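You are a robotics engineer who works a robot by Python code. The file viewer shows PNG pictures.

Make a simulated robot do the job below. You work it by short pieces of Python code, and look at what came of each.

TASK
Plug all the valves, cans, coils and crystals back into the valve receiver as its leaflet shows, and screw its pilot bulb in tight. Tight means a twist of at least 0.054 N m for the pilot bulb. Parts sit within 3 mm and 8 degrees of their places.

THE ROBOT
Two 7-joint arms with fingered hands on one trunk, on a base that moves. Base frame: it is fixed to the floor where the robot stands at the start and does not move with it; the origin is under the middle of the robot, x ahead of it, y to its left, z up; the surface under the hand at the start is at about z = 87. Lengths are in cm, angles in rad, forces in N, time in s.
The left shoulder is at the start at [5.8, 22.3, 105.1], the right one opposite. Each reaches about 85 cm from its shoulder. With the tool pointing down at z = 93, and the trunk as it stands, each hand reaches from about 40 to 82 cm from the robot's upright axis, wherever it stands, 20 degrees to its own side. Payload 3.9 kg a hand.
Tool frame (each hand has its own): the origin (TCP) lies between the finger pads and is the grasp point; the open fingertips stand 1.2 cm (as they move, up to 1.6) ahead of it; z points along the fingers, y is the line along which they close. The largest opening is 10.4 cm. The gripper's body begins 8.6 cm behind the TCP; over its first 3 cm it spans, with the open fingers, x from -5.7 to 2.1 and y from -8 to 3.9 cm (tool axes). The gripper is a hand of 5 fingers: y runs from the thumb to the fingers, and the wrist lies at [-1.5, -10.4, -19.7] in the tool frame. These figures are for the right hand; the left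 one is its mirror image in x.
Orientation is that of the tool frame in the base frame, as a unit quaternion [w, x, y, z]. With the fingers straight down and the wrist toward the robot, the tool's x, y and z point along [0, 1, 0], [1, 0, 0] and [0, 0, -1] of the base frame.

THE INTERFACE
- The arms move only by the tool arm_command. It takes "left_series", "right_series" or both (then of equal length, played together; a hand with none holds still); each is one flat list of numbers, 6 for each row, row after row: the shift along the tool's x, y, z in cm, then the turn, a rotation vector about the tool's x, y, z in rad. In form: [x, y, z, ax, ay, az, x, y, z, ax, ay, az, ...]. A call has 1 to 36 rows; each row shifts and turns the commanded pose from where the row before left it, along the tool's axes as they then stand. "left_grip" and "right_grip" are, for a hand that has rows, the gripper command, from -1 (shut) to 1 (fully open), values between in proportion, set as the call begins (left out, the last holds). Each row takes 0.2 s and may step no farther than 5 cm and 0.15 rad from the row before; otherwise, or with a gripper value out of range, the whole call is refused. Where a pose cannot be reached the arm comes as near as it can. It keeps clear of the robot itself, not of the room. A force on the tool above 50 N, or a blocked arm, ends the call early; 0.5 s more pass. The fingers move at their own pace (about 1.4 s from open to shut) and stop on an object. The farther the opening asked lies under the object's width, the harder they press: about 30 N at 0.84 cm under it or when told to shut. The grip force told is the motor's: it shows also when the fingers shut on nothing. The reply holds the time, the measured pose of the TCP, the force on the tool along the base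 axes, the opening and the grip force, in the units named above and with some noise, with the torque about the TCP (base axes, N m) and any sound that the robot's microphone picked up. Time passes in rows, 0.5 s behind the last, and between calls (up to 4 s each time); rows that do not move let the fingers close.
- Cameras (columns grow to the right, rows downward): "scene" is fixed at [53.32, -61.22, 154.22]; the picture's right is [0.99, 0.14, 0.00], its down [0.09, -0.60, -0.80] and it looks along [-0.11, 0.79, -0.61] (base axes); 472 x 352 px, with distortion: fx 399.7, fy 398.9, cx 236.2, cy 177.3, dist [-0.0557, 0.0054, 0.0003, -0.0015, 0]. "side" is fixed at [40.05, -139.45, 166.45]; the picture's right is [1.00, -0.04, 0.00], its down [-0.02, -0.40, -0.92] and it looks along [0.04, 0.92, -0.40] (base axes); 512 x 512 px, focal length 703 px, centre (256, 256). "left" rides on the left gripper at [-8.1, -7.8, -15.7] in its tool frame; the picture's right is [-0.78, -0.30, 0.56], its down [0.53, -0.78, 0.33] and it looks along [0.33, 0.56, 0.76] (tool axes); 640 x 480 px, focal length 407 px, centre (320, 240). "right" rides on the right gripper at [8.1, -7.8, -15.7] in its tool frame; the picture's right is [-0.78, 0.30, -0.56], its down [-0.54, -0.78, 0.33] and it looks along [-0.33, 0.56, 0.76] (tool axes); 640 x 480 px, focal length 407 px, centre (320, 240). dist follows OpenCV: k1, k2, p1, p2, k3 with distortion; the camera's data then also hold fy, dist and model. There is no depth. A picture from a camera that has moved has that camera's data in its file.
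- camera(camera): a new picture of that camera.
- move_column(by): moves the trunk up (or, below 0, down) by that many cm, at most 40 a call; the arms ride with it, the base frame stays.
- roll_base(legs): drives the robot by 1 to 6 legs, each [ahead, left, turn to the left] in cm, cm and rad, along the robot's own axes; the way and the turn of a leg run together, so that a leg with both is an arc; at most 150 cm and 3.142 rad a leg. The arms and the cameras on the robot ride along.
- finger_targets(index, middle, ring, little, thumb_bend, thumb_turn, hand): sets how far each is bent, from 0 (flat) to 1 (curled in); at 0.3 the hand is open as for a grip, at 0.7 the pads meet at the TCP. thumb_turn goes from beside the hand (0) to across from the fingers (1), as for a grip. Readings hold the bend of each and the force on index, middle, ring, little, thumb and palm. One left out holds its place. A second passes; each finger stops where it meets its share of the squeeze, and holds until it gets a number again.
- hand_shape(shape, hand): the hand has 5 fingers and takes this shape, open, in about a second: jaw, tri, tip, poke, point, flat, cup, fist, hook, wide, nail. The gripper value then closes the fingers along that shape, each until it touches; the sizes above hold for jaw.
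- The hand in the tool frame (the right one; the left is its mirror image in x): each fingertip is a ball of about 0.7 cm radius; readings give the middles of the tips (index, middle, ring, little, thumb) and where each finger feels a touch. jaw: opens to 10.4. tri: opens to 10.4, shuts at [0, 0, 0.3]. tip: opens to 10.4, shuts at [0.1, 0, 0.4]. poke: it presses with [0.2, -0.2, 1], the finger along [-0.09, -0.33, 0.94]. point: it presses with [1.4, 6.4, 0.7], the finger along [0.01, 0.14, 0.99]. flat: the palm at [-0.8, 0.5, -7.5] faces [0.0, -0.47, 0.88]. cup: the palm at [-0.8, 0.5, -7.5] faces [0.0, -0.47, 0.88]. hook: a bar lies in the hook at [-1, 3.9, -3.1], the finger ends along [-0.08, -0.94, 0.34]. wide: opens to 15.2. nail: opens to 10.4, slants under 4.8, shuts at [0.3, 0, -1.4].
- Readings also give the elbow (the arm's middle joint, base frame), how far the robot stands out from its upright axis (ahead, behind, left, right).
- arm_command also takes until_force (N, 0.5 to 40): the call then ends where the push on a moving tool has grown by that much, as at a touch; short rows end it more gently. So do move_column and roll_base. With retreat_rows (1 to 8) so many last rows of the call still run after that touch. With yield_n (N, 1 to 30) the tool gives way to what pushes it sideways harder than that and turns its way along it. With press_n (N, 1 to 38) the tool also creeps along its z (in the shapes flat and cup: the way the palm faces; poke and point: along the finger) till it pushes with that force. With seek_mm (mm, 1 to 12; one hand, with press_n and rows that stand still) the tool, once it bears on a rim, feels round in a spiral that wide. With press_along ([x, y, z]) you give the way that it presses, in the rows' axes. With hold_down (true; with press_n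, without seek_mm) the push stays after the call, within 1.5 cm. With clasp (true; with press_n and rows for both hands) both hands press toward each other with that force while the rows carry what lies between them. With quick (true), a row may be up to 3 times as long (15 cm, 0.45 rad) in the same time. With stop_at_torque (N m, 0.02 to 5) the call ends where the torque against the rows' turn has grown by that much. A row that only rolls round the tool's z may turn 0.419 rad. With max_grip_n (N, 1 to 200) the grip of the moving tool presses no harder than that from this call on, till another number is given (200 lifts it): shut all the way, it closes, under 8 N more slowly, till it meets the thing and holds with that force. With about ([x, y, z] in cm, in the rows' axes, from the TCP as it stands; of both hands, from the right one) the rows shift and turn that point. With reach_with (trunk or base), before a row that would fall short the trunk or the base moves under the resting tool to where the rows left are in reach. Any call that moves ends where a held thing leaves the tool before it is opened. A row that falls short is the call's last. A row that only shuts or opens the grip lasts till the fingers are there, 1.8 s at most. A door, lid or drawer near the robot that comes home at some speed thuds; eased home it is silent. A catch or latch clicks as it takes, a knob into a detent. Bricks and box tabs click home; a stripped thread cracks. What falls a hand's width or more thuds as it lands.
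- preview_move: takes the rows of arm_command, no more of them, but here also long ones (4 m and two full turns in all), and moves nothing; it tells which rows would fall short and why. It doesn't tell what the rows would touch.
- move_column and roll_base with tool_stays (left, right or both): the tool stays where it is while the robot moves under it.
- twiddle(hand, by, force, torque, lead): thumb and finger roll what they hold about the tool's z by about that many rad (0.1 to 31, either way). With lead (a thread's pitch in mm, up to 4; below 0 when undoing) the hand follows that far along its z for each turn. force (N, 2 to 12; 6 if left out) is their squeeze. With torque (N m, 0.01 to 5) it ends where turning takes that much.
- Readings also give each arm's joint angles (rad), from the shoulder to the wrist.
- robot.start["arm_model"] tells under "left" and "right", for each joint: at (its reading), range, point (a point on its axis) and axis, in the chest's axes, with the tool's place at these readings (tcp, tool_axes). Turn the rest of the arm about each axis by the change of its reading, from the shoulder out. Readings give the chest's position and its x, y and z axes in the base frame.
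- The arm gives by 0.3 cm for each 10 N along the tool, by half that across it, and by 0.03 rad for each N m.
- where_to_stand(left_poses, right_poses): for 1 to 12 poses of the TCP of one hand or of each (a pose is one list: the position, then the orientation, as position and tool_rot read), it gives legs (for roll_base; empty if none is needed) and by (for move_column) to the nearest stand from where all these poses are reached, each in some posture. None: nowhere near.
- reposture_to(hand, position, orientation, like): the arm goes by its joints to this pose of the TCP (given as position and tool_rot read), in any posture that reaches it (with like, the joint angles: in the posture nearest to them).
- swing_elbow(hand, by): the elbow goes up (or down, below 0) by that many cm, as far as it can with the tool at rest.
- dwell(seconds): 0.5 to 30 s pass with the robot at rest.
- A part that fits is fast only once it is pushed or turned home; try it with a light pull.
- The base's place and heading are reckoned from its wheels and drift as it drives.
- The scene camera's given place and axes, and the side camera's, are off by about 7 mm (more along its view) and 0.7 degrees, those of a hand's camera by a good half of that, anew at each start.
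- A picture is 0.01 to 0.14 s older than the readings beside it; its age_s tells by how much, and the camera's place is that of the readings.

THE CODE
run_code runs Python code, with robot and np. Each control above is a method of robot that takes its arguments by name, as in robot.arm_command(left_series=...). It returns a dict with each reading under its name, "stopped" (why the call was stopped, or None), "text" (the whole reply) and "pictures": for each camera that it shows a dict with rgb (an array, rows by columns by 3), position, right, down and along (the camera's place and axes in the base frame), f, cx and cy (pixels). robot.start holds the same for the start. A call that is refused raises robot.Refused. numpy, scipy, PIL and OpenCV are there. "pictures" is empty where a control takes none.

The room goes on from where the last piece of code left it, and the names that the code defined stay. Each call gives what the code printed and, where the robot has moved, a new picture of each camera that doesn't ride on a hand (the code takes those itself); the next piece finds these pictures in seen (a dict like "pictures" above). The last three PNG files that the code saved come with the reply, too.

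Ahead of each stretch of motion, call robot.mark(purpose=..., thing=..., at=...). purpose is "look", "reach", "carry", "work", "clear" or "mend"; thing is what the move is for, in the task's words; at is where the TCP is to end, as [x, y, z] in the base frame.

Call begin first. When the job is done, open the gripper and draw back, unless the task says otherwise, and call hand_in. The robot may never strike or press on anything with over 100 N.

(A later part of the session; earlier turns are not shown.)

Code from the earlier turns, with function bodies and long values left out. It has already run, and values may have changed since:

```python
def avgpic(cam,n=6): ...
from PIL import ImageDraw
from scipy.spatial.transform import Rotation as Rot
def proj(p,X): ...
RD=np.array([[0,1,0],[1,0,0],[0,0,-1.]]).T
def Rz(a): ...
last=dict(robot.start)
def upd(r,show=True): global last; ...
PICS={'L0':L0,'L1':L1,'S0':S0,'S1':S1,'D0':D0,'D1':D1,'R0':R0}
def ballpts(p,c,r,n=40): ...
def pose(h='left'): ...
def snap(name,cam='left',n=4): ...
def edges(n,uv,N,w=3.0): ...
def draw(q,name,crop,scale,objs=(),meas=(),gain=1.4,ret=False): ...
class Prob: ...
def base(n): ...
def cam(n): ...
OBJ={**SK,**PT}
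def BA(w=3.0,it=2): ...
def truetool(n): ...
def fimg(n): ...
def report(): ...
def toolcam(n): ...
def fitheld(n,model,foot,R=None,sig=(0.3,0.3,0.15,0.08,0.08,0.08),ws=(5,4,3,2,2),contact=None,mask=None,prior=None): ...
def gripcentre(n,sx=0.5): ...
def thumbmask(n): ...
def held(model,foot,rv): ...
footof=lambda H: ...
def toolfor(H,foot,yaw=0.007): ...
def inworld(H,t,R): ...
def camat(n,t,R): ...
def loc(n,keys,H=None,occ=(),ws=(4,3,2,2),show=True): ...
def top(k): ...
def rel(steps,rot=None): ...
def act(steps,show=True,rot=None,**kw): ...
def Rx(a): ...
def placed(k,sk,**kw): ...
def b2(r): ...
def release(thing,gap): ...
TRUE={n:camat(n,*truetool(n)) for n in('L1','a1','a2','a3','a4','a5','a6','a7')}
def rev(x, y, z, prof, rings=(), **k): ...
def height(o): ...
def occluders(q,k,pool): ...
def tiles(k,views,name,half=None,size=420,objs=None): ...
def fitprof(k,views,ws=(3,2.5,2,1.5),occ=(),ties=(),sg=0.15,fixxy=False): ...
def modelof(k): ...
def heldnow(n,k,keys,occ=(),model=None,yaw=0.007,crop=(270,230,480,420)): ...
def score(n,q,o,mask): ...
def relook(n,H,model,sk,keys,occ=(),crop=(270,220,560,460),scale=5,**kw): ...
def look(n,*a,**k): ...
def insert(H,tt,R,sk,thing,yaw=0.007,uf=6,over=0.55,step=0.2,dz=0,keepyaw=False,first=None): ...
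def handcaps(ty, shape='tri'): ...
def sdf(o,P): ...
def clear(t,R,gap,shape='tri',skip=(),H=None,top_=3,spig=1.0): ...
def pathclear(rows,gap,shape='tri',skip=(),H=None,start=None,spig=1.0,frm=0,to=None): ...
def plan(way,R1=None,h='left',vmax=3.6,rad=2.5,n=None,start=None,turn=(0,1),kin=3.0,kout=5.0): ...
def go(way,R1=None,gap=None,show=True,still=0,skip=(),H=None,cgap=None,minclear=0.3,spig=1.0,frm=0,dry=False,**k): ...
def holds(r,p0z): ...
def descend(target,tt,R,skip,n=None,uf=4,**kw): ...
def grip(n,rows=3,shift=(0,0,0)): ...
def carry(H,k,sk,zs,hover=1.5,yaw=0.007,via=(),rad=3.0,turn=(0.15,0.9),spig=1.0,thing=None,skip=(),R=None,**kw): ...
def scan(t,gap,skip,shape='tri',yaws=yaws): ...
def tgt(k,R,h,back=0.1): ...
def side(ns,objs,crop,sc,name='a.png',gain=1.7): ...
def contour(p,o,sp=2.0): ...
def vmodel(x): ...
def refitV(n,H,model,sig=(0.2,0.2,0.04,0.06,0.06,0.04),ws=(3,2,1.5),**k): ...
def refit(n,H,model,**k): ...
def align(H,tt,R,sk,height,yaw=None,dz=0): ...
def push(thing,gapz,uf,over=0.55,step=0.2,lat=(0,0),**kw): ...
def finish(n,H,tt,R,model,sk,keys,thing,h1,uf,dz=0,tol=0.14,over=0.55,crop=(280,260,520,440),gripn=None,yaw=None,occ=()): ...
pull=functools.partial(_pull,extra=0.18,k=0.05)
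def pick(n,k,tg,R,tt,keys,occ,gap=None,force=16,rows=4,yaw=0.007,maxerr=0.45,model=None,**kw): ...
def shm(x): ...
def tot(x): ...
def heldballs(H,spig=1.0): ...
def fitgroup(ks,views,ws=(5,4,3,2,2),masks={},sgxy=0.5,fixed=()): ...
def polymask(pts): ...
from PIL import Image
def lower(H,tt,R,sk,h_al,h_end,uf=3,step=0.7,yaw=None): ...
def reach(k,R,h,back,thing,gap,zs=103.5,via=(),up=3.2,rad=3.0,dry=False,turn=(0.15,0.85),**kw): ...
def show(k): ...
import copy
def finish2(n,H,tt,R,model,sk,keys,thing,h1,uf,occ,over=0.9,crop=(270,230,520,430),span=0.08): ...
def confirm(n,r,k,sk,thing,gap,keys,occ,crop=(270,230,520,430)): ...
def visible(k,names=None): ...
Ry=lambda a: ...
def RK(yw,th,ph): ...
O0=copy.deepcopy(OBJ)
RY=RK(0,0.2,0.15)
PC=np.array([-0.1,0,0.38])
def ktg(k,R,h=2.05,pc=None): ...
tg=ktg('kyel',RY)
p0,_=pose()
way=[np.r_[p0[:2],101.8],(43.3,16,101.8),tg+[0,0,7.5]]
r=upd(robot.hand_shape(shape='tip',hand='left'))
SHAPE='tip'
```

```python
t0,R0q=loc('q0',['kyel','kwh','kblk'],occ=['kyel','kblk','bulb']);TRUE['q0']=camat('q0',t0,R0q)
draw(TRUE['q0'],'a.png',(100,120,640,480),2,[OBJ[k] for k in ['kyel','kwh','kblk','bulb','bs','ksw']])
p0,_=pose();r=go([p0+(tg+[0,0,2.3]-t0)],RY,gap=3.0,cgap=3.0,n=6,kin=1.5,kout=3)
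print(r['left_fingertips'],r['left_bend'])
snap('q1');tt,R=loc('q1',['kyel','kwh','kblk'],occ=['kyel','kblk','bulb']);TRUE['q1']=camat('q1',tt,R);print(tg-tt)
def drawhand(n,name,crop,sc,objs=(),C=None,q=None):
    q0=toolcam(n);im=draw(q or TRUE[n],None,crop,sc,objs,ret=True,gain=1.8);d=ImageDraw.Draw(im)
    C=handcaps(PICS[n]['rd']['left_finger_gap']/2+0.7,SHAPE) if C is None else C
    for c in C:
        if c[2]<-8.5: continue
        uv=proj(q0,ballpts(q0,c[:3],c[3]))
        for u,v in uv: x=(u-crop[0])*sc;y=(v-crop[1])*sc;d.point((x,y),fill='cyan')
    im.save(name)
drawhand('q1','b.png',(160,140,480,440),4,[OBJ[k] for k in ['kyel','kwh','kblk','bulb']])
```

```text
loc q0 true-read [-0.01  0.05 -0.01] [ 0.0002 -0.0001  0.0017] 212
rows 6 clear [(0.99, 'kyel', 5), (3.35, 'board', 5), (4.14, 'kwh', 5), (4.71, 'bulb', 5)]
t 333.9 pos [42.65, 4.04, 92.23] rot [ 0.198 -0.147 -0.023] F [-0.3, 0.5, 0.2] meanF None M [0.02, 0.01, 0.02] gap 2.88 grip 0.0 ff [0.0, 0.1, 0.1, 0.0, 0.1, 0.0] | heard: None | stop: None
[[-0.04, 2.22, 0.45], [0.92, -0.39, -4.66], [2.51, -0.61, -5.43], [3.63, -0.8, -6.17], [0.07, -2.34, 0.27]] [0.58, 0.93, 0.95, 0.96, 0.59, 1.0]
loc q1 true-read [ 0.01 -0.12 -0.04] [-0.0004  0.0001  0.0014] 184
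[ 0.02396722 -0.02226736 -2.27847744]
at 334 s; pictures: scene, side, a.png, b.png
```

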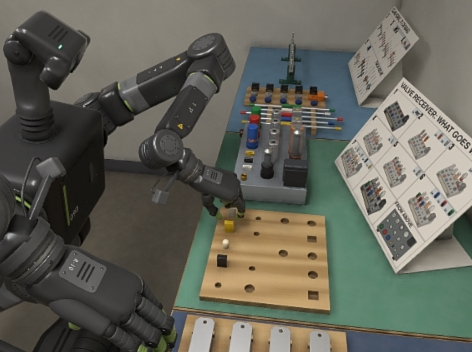

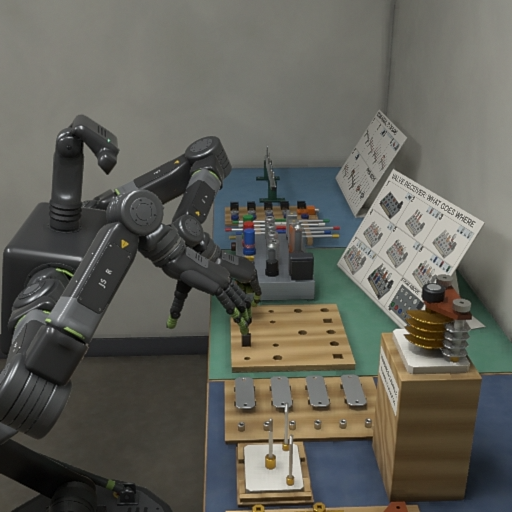

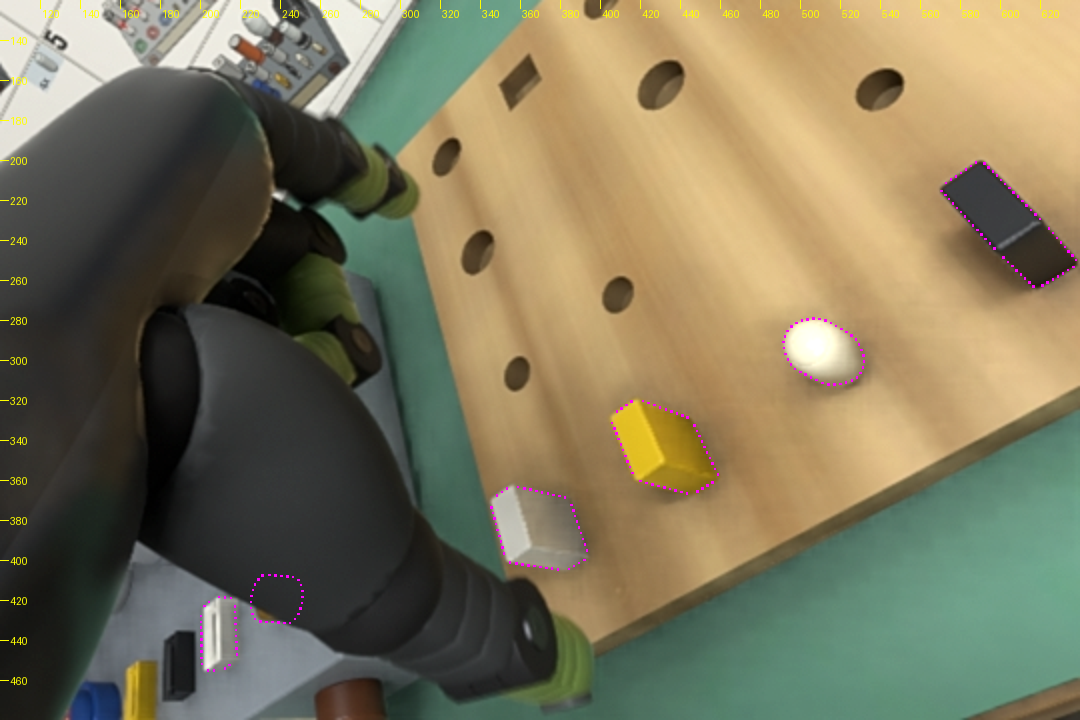

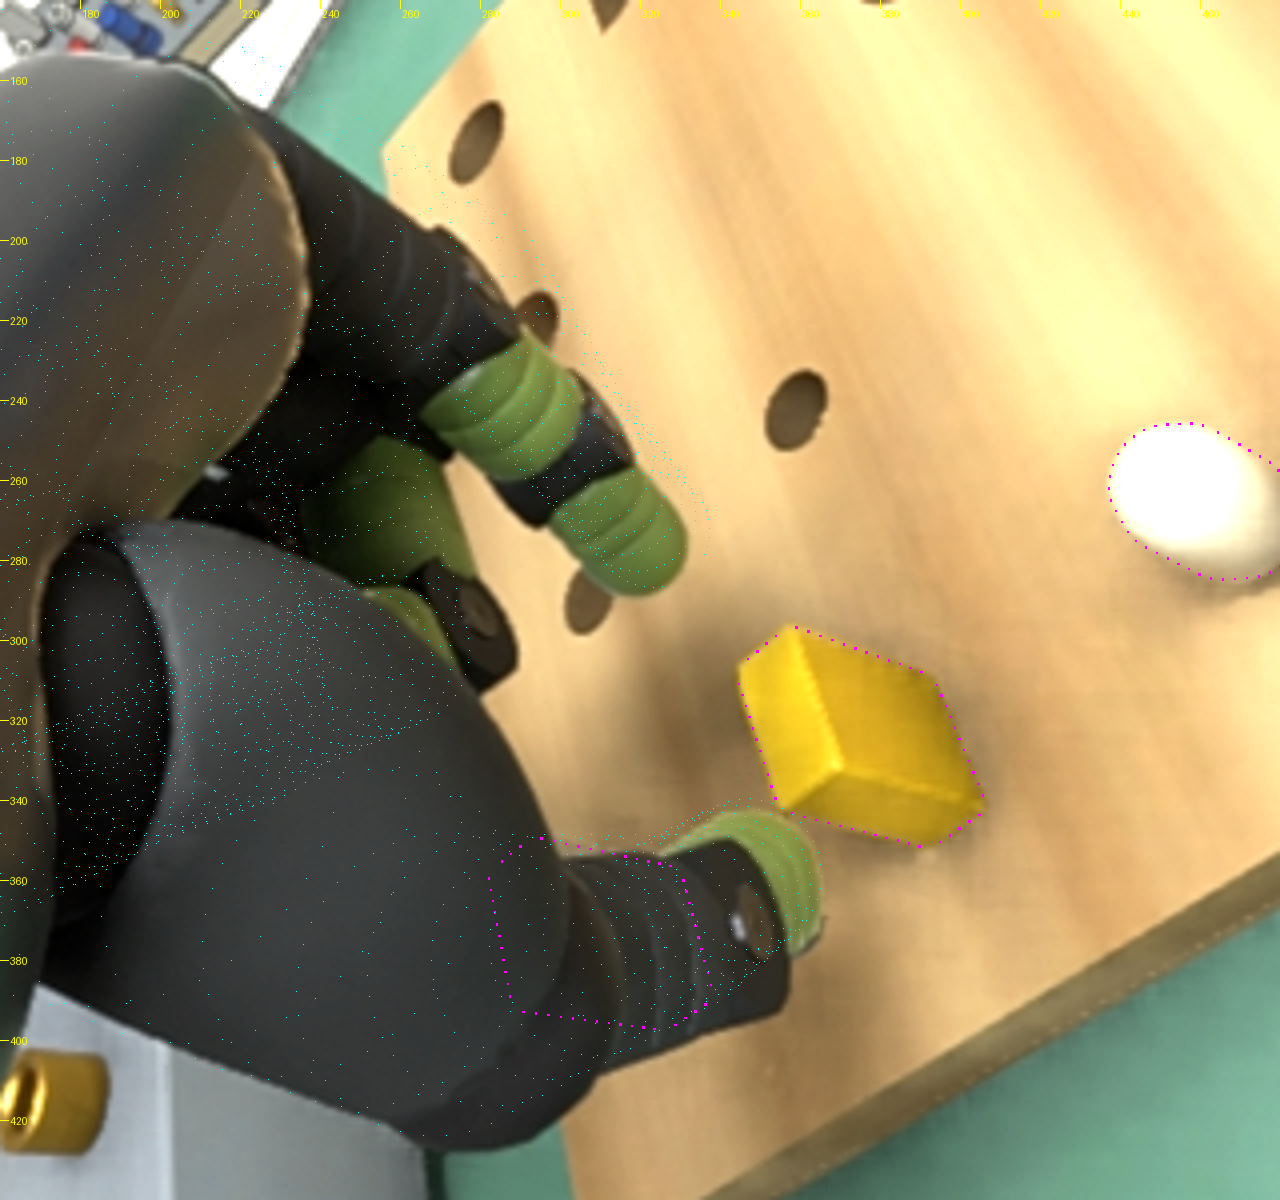

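```python
q=toolcam('q1')
def onx(u,v,x):
    d=np.array(q['along'])+np.array(q['right'])*(u-q['cx'])/q['f']+np.array(q['down'])*(v-q['cy'])/q['f'];p=np.array(q['position']);return p+d*(x-p[0])/d[0]
print('tip',onx(319,276,-0.04).round(2),'dip',onx(301,255,-0.15).round(2),'pip',onx(273,224,-0.35).round(2),'middip',onx(270,298,0.92).round(2))
print(proj(q,np.array(last['left_fingertips'],float)).round(0))
_hc=handcaps
def handcaps(ty,shape='tri'):
    if shape!='tip': return _hc(ty,shape)
    u=(ty-1.8)/(5.83-1.8);g=u*(1.35-0.35*u);C=[]
    def chain(P,r):
        for a,b,ra,rb in zip(P[:-1],P[1:],r[:-1],r[1:]):
            for t in np.linspace(0,1,6): C.append(np.r_[np.array(a)*(1-t)+np.array(b)*t,ra*(1-t)+rb*t])
    chain([(-0.04,ty+0.05,0.42),(-0.15,2.75+2.6*g,-0.75-0.45*u),(-0.35,3.9+1.05*g,-3.1-0.4*u),(-0.7,3.6,-7.6)],[0.7,0.75,0.9,1.15])
    chain([(0.92,-0.39,-4.66),(0.92,0.3,-3.0),(1.0,3.3,-3.4),(1.1,4.0,-8.0)],[0.7,0.75,0.9,1.15])
    chain([(2.5,-0.6,-5.43),(2.55,0.1,-3.8),(2.6,3.0,-3.9),(2.9,3.7,-8.0)],[0.7,0.75,0.85,1.1])
    chain([(3.6,-0.8,-6.17),(3.8,0,-4.7),(4.1,2.6,-4.9),(4.6,3.2,-8.3)],[0.7,0.75,0.85,1.1])
    chain([(0.05,-ty-0.15,0.3),(0,-2.8-2.45*u,-1.55),(0.1,-3.6-0.4*g,-5.2),(0,-2.1,-9)],[0.75,0.85,1.1,1.6])
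    for x in(-0.5,1.5,3.8): chain([(x,3.4,-8),(x*0.7+0.5,-4,-13.5)],[1.3,2.2])
    return np.array(C)
def drawhand(n,name,crop,sc,objs=(),C=None,q=None):
    q0=toolcam(n);im=draw(q or TRUE[n],None,crop,sc,objs,ret=True,gain=1.8);d=ImageDraw.Draw(im)
    C=handcaps(PICS[n]['rd']['left_finger_gap']/2+0.7,SHAPE) if C is None else C
    for c in C[[0,5,11,18,23,29,36,41,47,72,77,83]]:
        uv=proj(q0,ballpts(q0,c[:3],c[3]))
        d.line([((u-crop[0])*sc,(v-crop[1])*sc) for u,v in list(uv)+[uv[0]]],fill='cyan')
    im.save(name)
drawhand('q1','b.png',(160,140,480,440),4,[OBJ[k] for k in ['kyel']])
PC=np.array([0.0,-0.05,0.37])
for th,ph in((0.2,0.15),(0.25,0.15),(0.3,0.15),(0.25,0.1),(0.3,0.2)):
    R_=RK(0,th,ph);print(th,ph,clear(top('ksy')+[0,0,2.0]-R_@PC,R_,2.7,'tip',['kyel','ksy','chassis']))
```

```text
tip [-0.04  2.08  0.33] dip [-0.15  2.8  -0.97] pip [-0.35  3.66 -2.94] middip [ 0.92  0.57 -2.81]
[[320. 274.]
 [243. 309.]
 [199. 331.]
 [162. 347.]
 [347. 362.]]
0.2 0.15 [(0.88, 'sh1'), (0.97, 'blue'), (1.65, 'v1')]
0.25 0.15 [(0.8, 'sh1'), (1.2, 'blue'), (1.58, 'v1')]
0.3 0.15 [(0.73, 'sh1'), (1.44, 'blue'), (1.51, 'v1')]
0.25 0.1 [(0.58, 'sh1'), (1.19, 'blue'), (1.36, 'v1')]
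0.3 0.2 [(0.97, 'sh1'), (1.45, 'blue'), (1.71, 'v1')]
at 334 s; pictures: b.png
```

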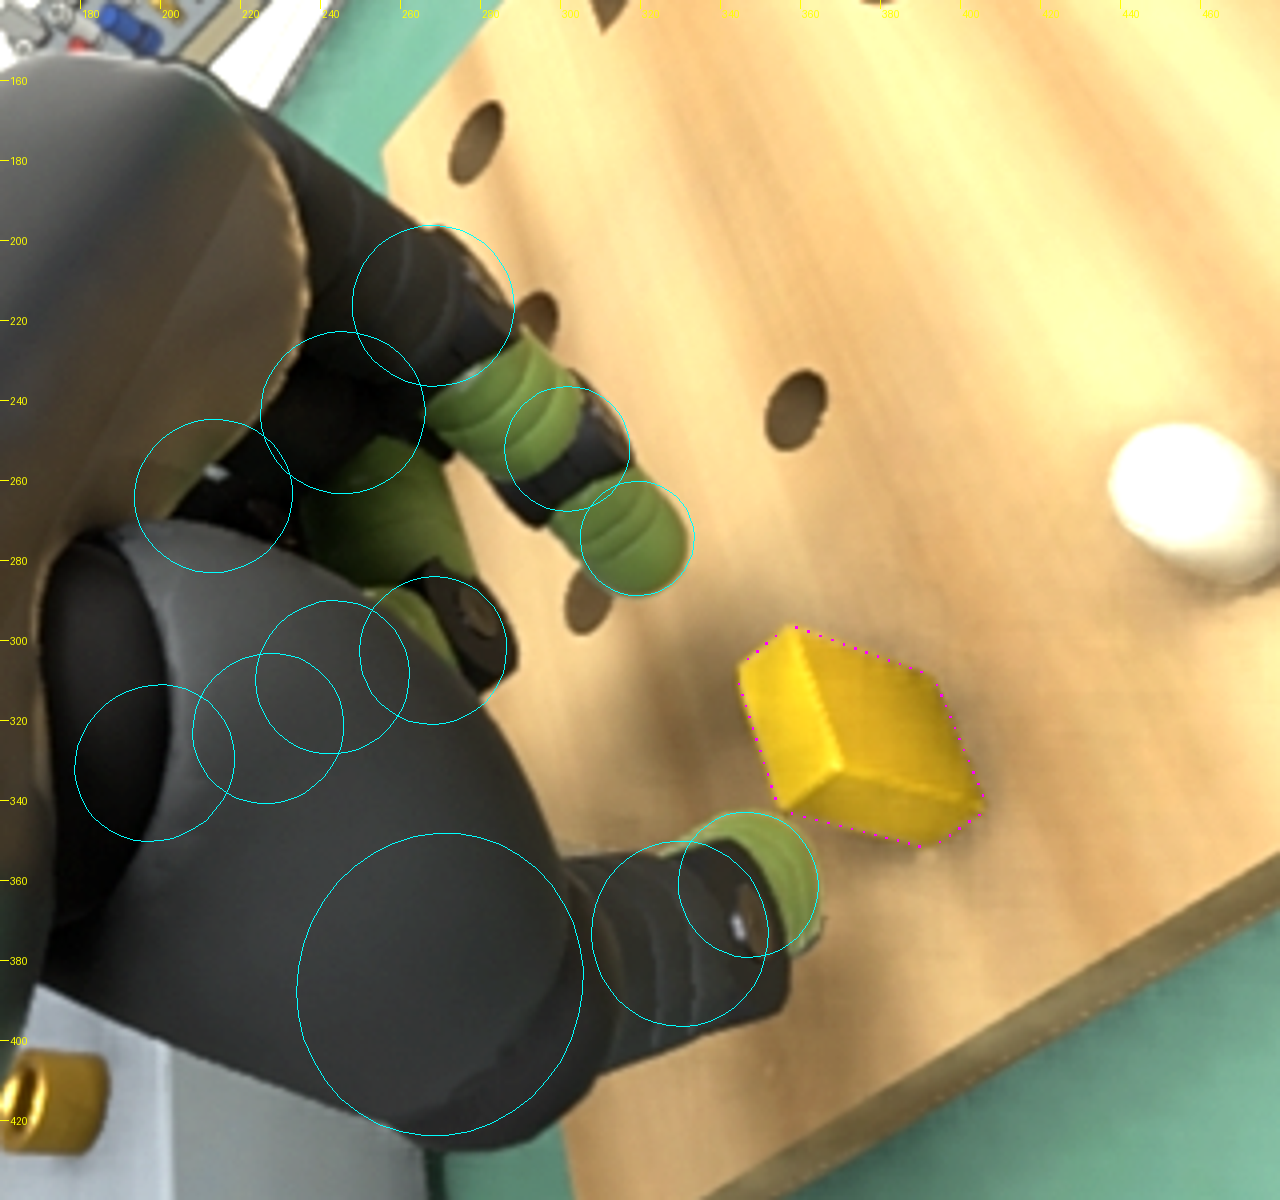

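```python
KM=modelof('kyel');tg=ktg('kyel',RY,1.95)
H=pick('q2','kyel',tg,RY,tt,['bulb','kblk'],['kyel','kblk','bulb'],force=15,rows=4,yaw=0.01,maxerr=0.3,model=KM)
```

```text
rows 5 clear [(0.99, 'board', 4), (3.87, 'kwh', 1), (4.25, 'bulb', 4), (8.75, 'kblk', 4)]
t 335.3 pos [42.89, 3.87, 89.88] rot [ 0.198 -0.145 -0.014] F [0.0, -0.3, 0.7] meanF None M [0.02, -0.05, 0.03] gap 2.88 grip 0.0 ff [0.0, 0.0, 0.1, 0.0, 0.1, 0.0] | heard: None | stop: None
loc q2a true-read [-0.11 -0.02  0.  ] [0.0001 0.0002 0.0008] 262
to go [-0.05 -0.05 -0.09]
t 337.2 pos [42.86, 3.9, 89.88] rot [ 0.2   -0.143 -0.014] F [-1.0, -0.3, 0.6] meanF [-0.5, -0.02, 0.0] M [0.04, 0.02, 0.0] gap 1.76 grip 15.2 ff [13.7, 0.1, 0.0, 0.0, 14.7, 0.0] | heard: None | stop: None
tips [[0.03, 1.53, 0.37], [0.78, -0.34, -5.69], [2.55, -0.7, -6.4], [3.63, -0.7, -6.97], [-0.06, -1.51, 0.43]] [[-0.02, 1.2, 0.29], None, None, None, [0.02, -1.0, 0.27]]
loc q2b true-read [-0.09 -0.01 -0.01] [ 0.0007  0.0003 -0.0004] 187
foot expected [-0.49 -0.37  2.31] fit [-0.44 -0.23  2.3 ] [ 0.014 -0.007  0.019]
at 337 s; pictures: scene, side, b.png
```

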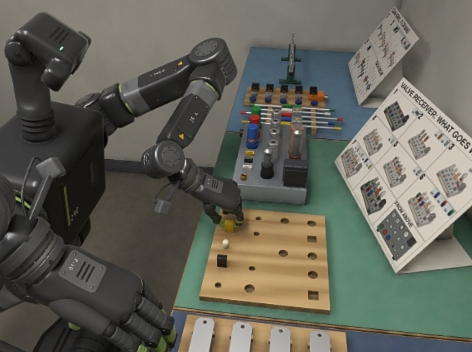

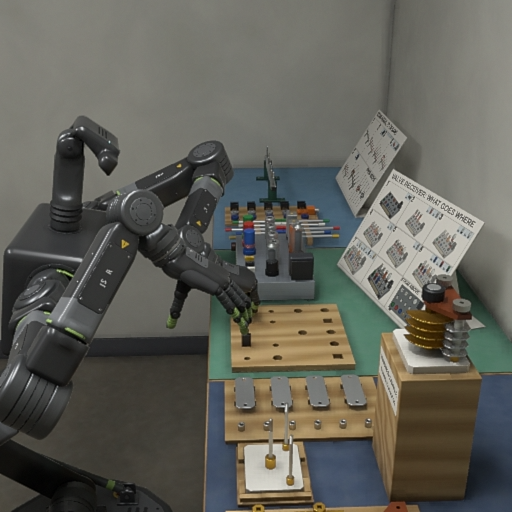

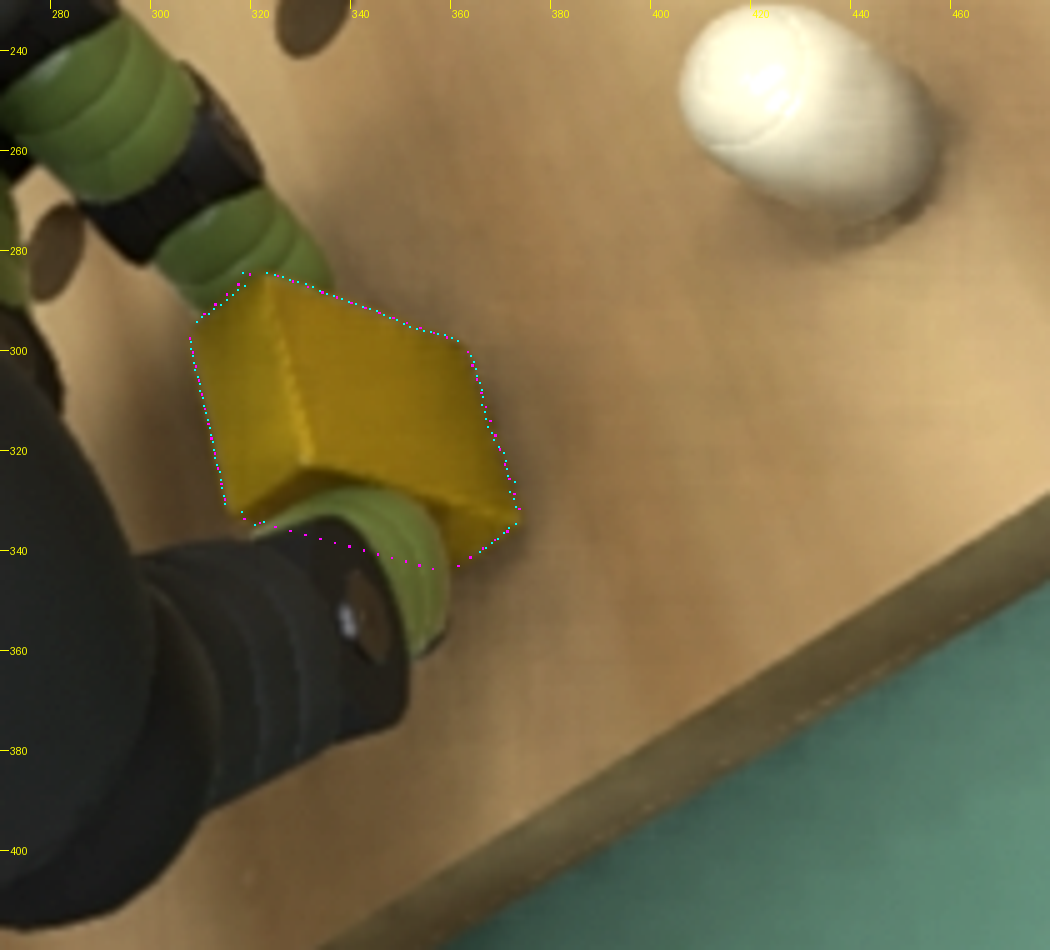

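```python
rows=carry(H,'kyel','ksy',98.5,hover=1.5,yaw=0.006,via=[(42.6,22,98.5)],rad=[3,5,1.5],spig=0.9,thing='yellow crystal',skip=['ksy'],minclear=0.7,dry=True)
r=carry(H,'kyel','ksy',98.5,hover=1.5,yaw=0.006,via=[(42.6,22,98.5)],rad=[3,5,1.5],spig=0.9,thing='yellow crystal',skip=['ksy'],minclear=0.7)
KK=['ksy','ksb','ksw','sh1','blk','bs'];OC=['sh1','sh2','blkv','blue']
H,tt,R=look('q3',H,KM,'ksy',KK,OC,span=0.1,ws=(2,1.5),crop=(260,200,560,420),scale=5,sig=(0.3,0.3,0.15,0.1,0.1,0.08))
TRUE['q3']=camat('q3',tt,R)
```

```text
rows 14 clear [(1.44, 'chassis', 13), (1.82, 'sh1', 13), (1.94, 'blue', 11), (2.02, 'cb', 13)]
rows 14 clear [(1.44, 'chassis', 13), (1.82, 'sh1', 13), (1.94, 'blue', 11), (2.02, 'cb', 13)]
t 341.1 pos [44.24, 30.19, 96.26] rot [ 0.207 -0.165  0.006] F [-0.1, -0.5, 0.4] meanF None M [0.02, 0.01, 0.04] gap 1.76 grip 14.7 ff [13.9, 0.1, 0.0, 0.0, 13.9, 0.1] | heard: None | stop: None
held [-0.47 -0.22  2.2 ] moved [-0.03  0.01 -0.1 ] [-0.036  0.011  0.012] score 5.7
loc q3 true-read [-0.01  0.09 -0.01] [ 0.001   0.0001 -0.0008] 384
foot - socket [-0.22 -0.05  1.63] tilt [ 0.015 -0.039 -0.006]
at 341 s; pictures: scene, side, a.png
```

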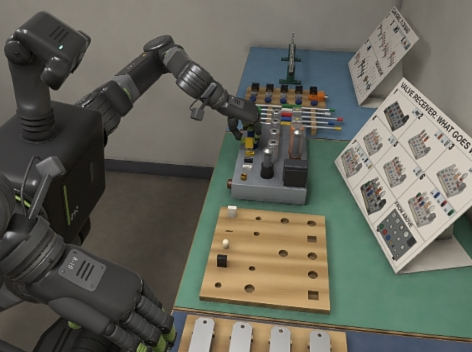

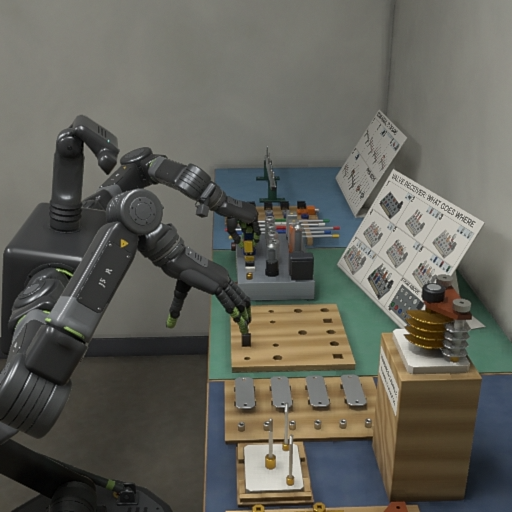

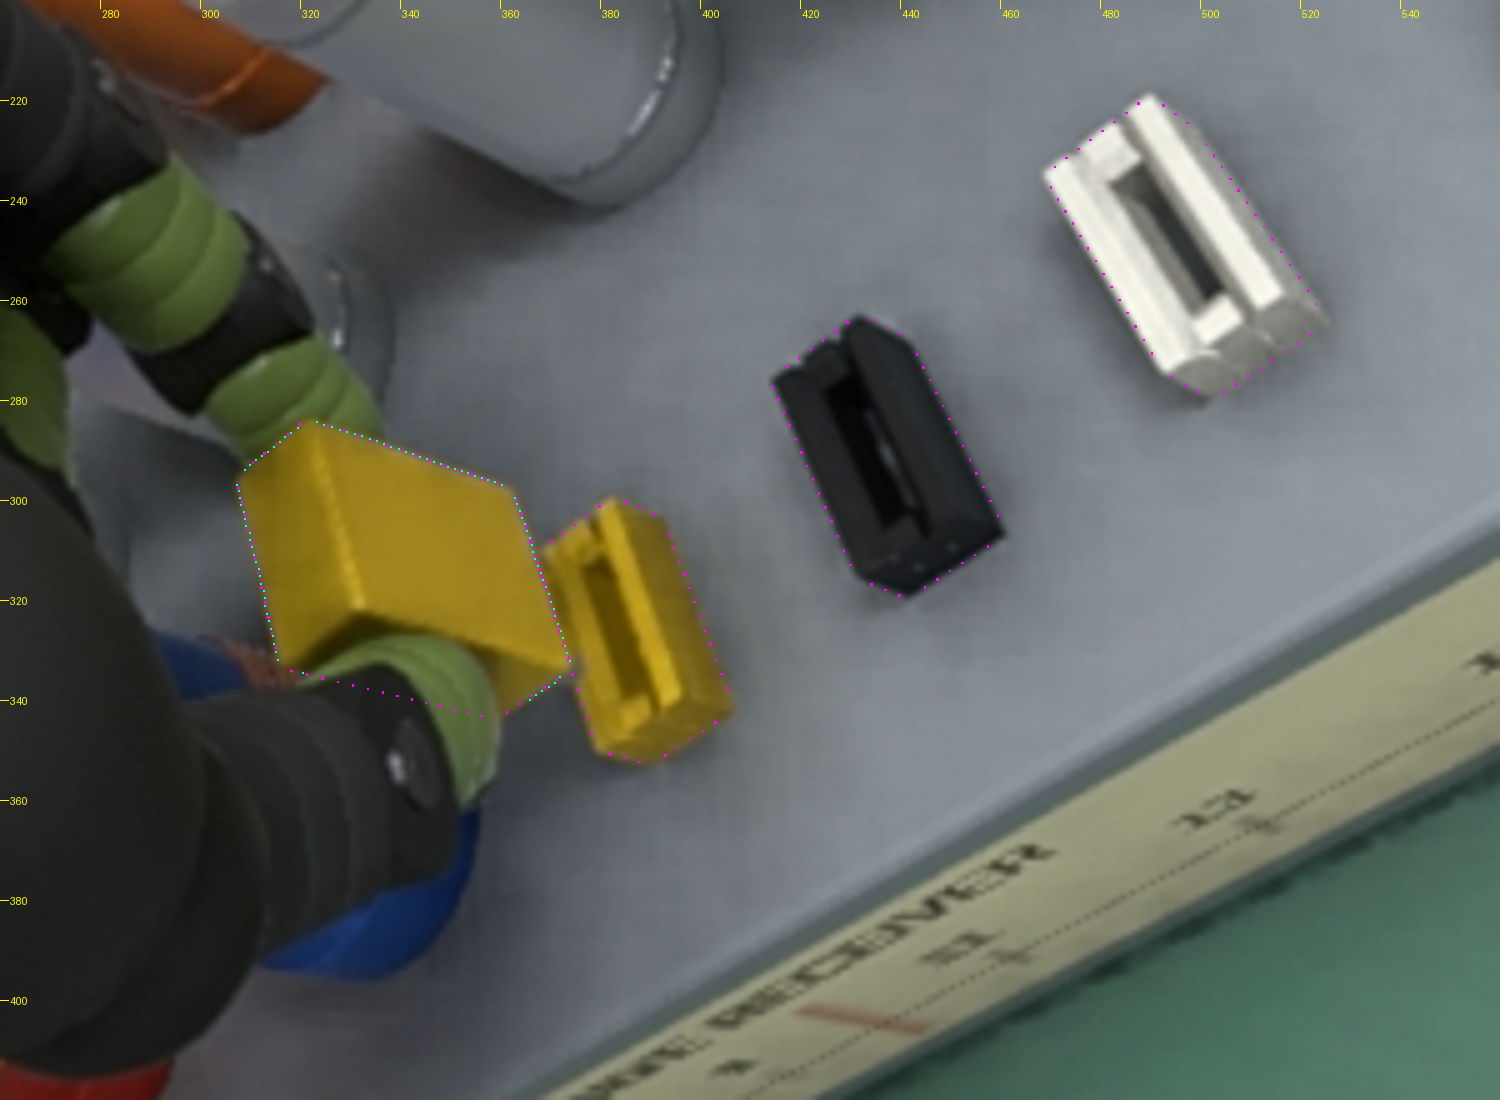

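```python
Hw=inworld(H,tt,R)
bl=dict(k='box',a=1.35,b=0.3,h=0.7,R=Hw['R']);f=footof(Hw)-Hw['R'][:,2]*0.7;bl.update(x=f[0],y=f[1],z=f[2])
A=draw(TRUE['q3'],None,(345,285,415,360),10,[],ret=True,gain=2.2);B=draw(TRUE['q3'],None,(345,285,415,360),10,[bl],ret=True,gain=2.2)
W=Image.new('RGB',(A.width*2,A.height));W.paste(A,(0,0));W.paste(B,(A.width,0));W.save('a.png')
p=avgpic('scene',6);c=np.clip(p['rgb'][120:180,225:285]*1.5,0,255).astype(np.uint8);Image.fromarray(c).resize((720,720),Image.BICUBIC).save('b.png')
```

```text
at 341 s; pictures: a.png, b.png
```

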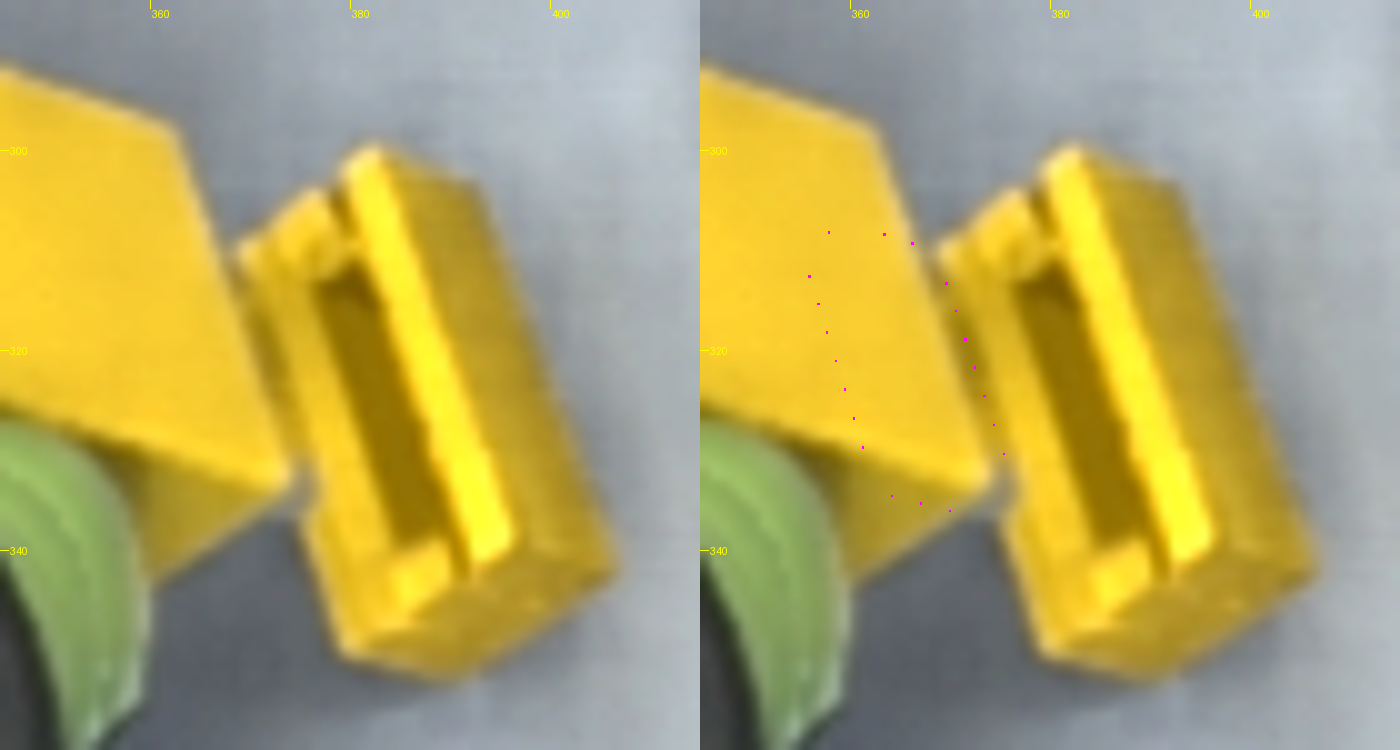

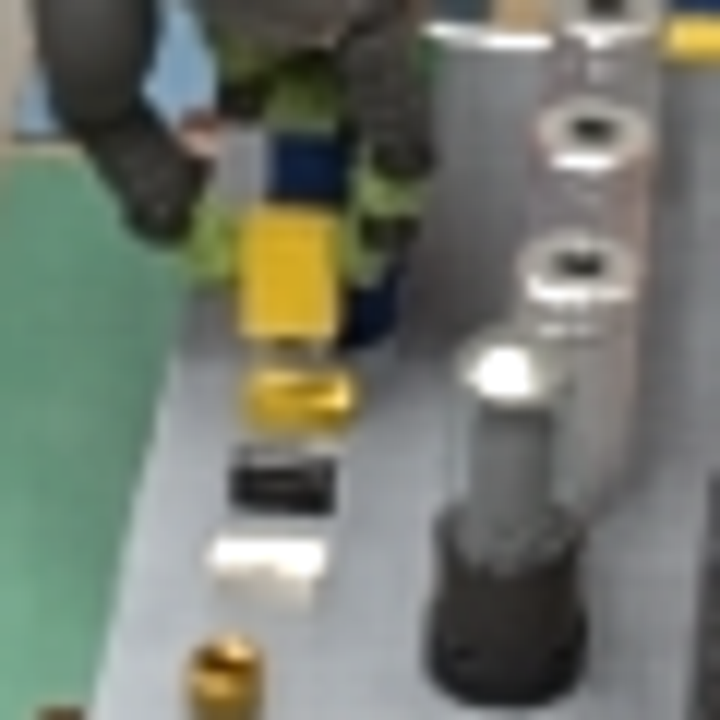

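```python
KSIG=(0.3,0.3,0.06,0.1,0.1,0.08)
align(H,tt,R,'ksy',1.05,yaw=0.006)
H,tt,R=look('q4',H,KM,'ksy',KK,OC,span=0.06,ws=(2,1.5),crop=(290,250,470,380),scale=8,sig=KSIG)
TRUE['q4']=camat('q4',tt,R);print(clear(tt-[0,0,1.2],R,2.7,'tip',['kyel','ksy','chassis']))
```

```text
align [ 0.31  0.08 -0.58] [-0.015  0.039  0.012]
t 342.1 pos [44.5, 30.23, 95.63] rot [ 0.189 -0.126  0.01 ] F [0.6, 0.7, 0.1] meanF None M [0.0, -0.02, -0.07] gap 1.76 grip 14.7 ff [13.9, 0.0, 0.1, 0.1, 13.9, 0.1] | heard: None | stop: None
held [-0.48 -0.23  2.19] moved [-0.01 -0.   -0.01] [ 0.004 -0.007 -0.007] score 6.36
loc q4 true-read [0.06 0.01 0.06] [0.0009 0.0002 0.0003] 384
foot - socket [ 0.02 -0.14  1.07] tilt [-0.012  0.002  0.008]
[(0.77, 'sh1'), (0.78, 'blue'), (1.52, 'v1')]
at 342 s; pictures: scene, side, a.png
```

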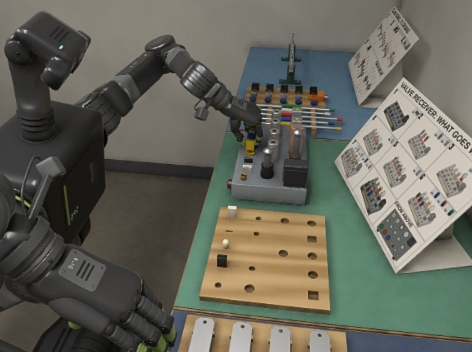

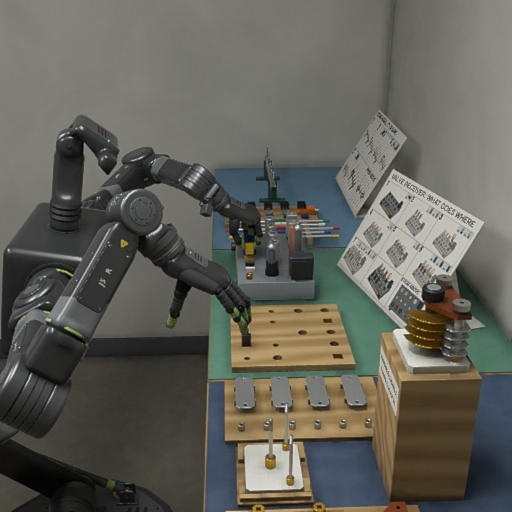

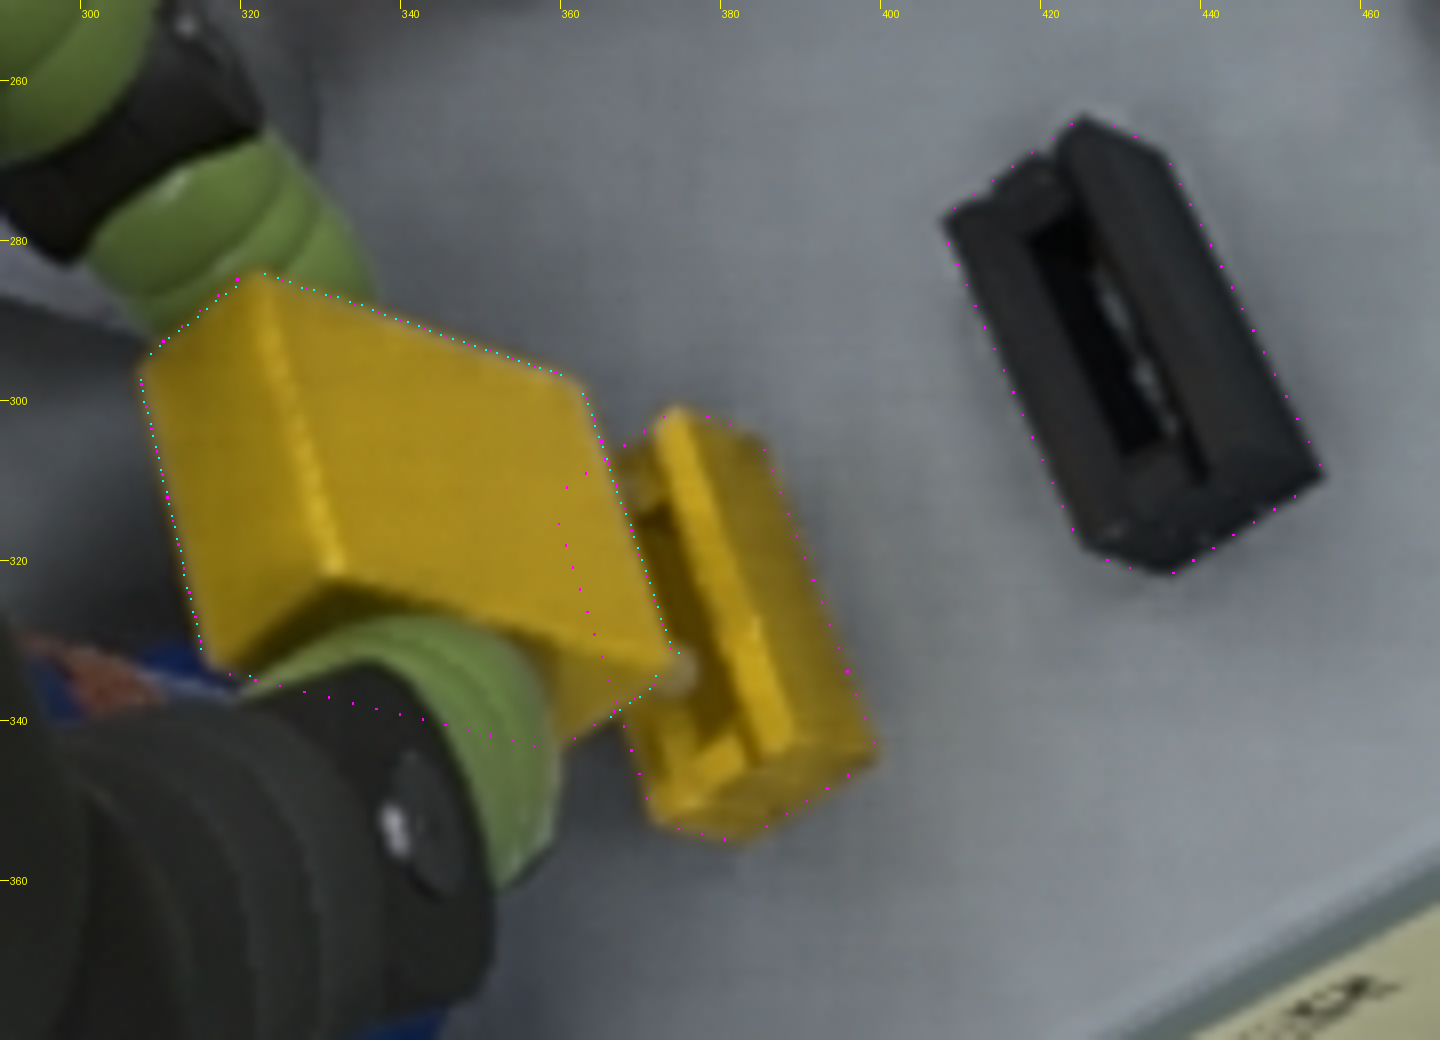

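```python
def nudge(n,H,tt,R,model,sk,keys,occ,down=0.15,crop=(290,250,470,380)):
    e=footof(inworld(H,tt,R))-top(sk)
    act([(-e[0]*0.9,-e[1]*0.9,-down)],until_force=2)
    H,tt,R=look(n,H,model,sk,keys,occ,span=0.06,ws=(2,1.5),crop=crop,scale=8,sig=KSIG);TRUE[n]=camat(n,tt,R);return H,tt,R
H,tt,R=nudge('q5',H,tt,R,KM,'ksy',KK,OC)
e=footof(inworld(H,tt,R))-top('ksy')
if np.abs(e[:2]).max()<0.1:
    r=push('yellow crystal',e[2],7,over=0.7,step=0.15,lat=-e[:2]*0.6)
    H,tt,R=look('q6',H,KM,'ksy',KK[1:],OC,span=0.06,ws=(2,1.5),crop=(290,250,470,380),scale=8,sig=(0.3,0.3,0.12,0.1,0.1,0.08))
```

```text
t 342.7 pos [44.62, 30.48, 95.55] rot [ 0.189 -0.126  0.01 ] F [0.3, -0.8, -0.3] meanF None M [0.03, -0.01, 0.01] gap 1.76 grip 15.0 ff [13.5, 0.0, 0.0, 0.0, 13.7, 0.0] | heard: None | stop: None
held [-0.49 -0.24  2.18] moved [-0.01 -0.01 -0.02] [-0.002  0.001  0.002] score 6.26
loc q5 true-read [-0.04 -0.08 -0.02] [0.0011 0.0005 0.0003] 394
foot - socket [0.03 0.01 0.93] tilt [-0.01   0.001  0.006]
seat z (reading) 94.62
t 345.2 pos [44.5, 30.42, 94.73] rot [ 0.19  -0.133  0.01 ] F [0.3, -0.5, 2.9] meanF None M [0.0, 0.02, 0.01] gap 1.76 grip 14.9 ff [14.2, 0.0, 0.0, 0.1, 14.1, 0.0] | heard: snap | stop: stopped in row 10 (left hand): the force on the tool changed by as much as was asked; the commanded pose now lies on the row's line, as far along as the tool got
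held [-0.49 -0.2   2.16] moved [-0.01  0.04 -0.02] [-0.008  0.014 -0.01 ] score 4.87
loc q6 true-read [ 0.   -0.   -0.09] [0.002  0.0008 0.0004] 351
foot - socket [0.01 0.02 0.06] tilt [ 0.005 -0.016  0.015]
at 345 s; pictures: scene, side, a.png
```

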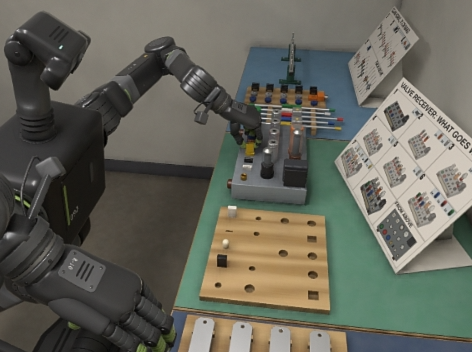

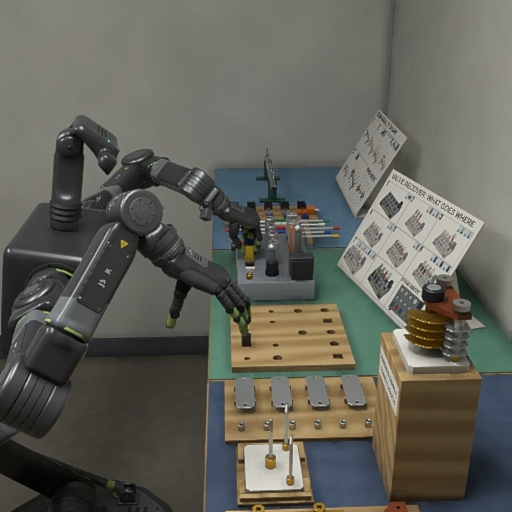

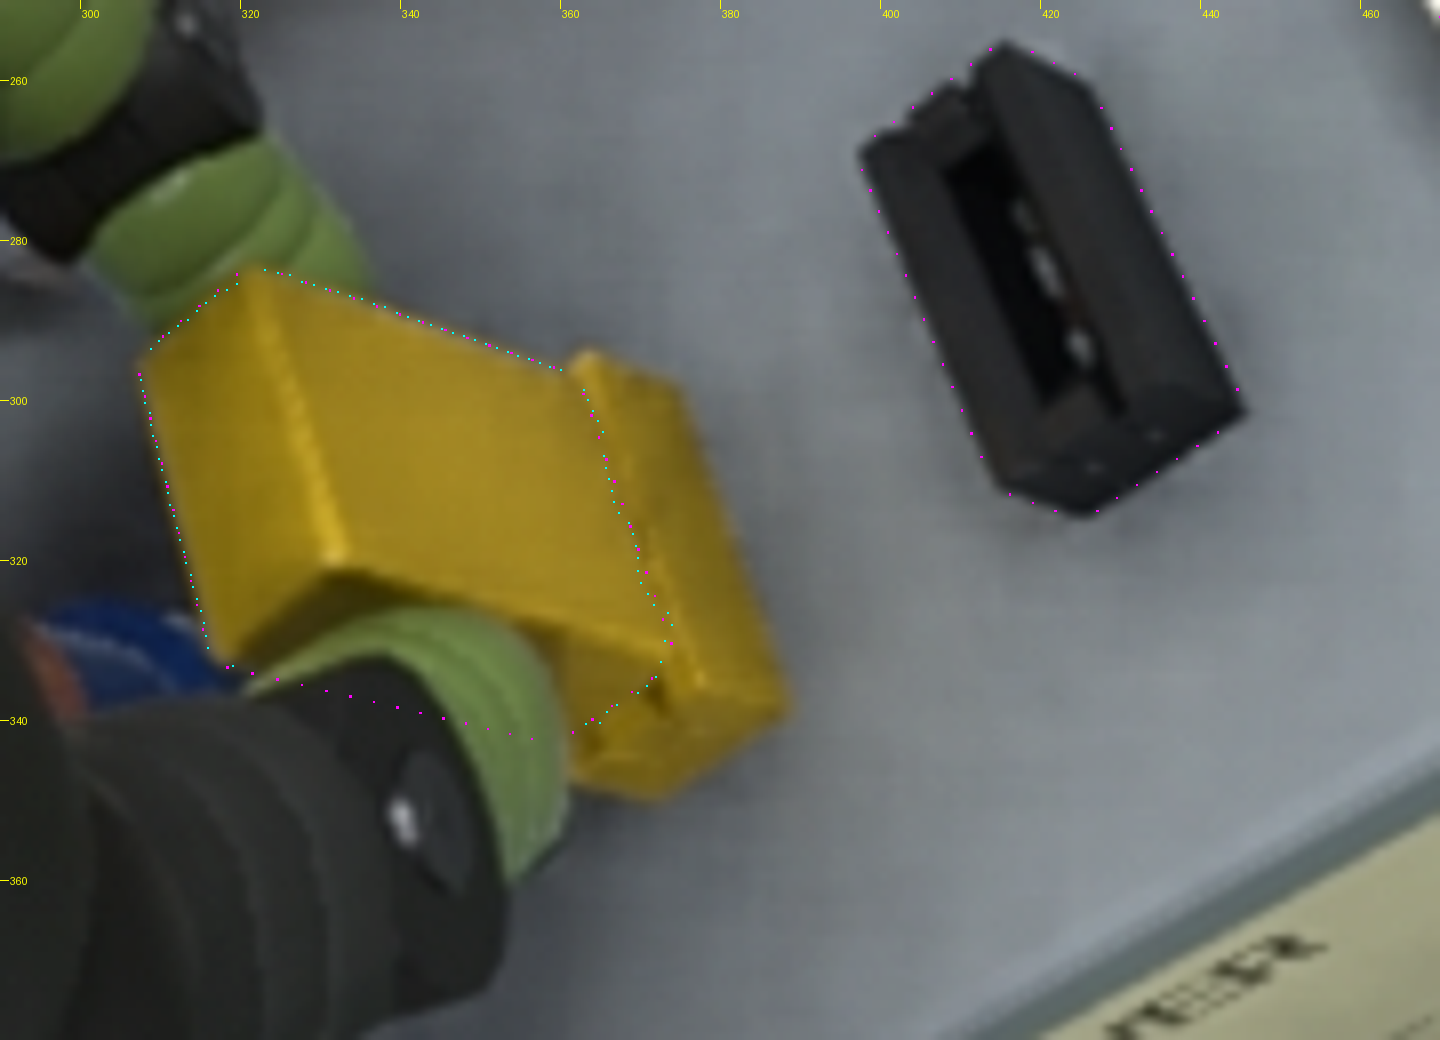

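```python
ok=pull('yellow crystal',extra=0.1);print(ok)
if ok:
    release('yellow crystal',2.7);placed('kyel','ksy')
    snap('q7');t5,R5=loc('q7',KK[1:],occ=OC);TRUE['q7']=camat('q7',t5,R5)
    draw(TRUE['q7'],'a.png',(290,250,470,380),8,[OBJ[j] for j in ['kyel','ksy','ksb']])
for th,ph in((0.15,0.0),(0.15,0.05),(0.15,0.1),(0.2,0.05),(0.1,0.08)):
    R_=RK(0,th,ph);print(th,ph,clear(top('ksb')+[0,0,1.9]-R_@PC,R_,2.7,'tip',['kblk','ksb','chassis']))
```

```text
pull: d 0.24 dz 0.11 F [-0.1, -1.5, -3.5] meanF [0.05, -1.91, -1.51] heard None None
True
t 347.7 pos [44.61, 30.43, 94.83] rot [ 0.19  -0.128  0.01 ] F [-0.1, 0.3, 0.3] meanF [-0.06, -0.57, -0.72] M [0.01, 0.0, -0.04] gap 2.68 grip 0.1 ff [0.0, 0.0, 0.0, 0.0, 0.0, 0.0] | heard: None | stop: None
loc q7 true-read [-0.07  0.09 -0.03] [0.0014 0.0004 0.0001] 349
0.15 0.0 [(0.79, 'sh1'), (1.39, 'v1'), (2.05, 'blkv')]
0.15 0.05 [(0.96, 'sh1'), (1.55, 'v1'), (2.18, 'blkv')]
0.15 0.1 [(1.16, 'sh1'), (1.72, 'v1'), (2.28, 'kyel')]
0.2 0.05 [(1.07, 'sh1'), (1.61, 'v1'), (1.93, 'blkv')]
0.1 0.08 [(0.97, 'sh1'), (1.59, 'v1'), (2.29, 'kyel')]
at 348 s; pictures: scene, side, a.png
```

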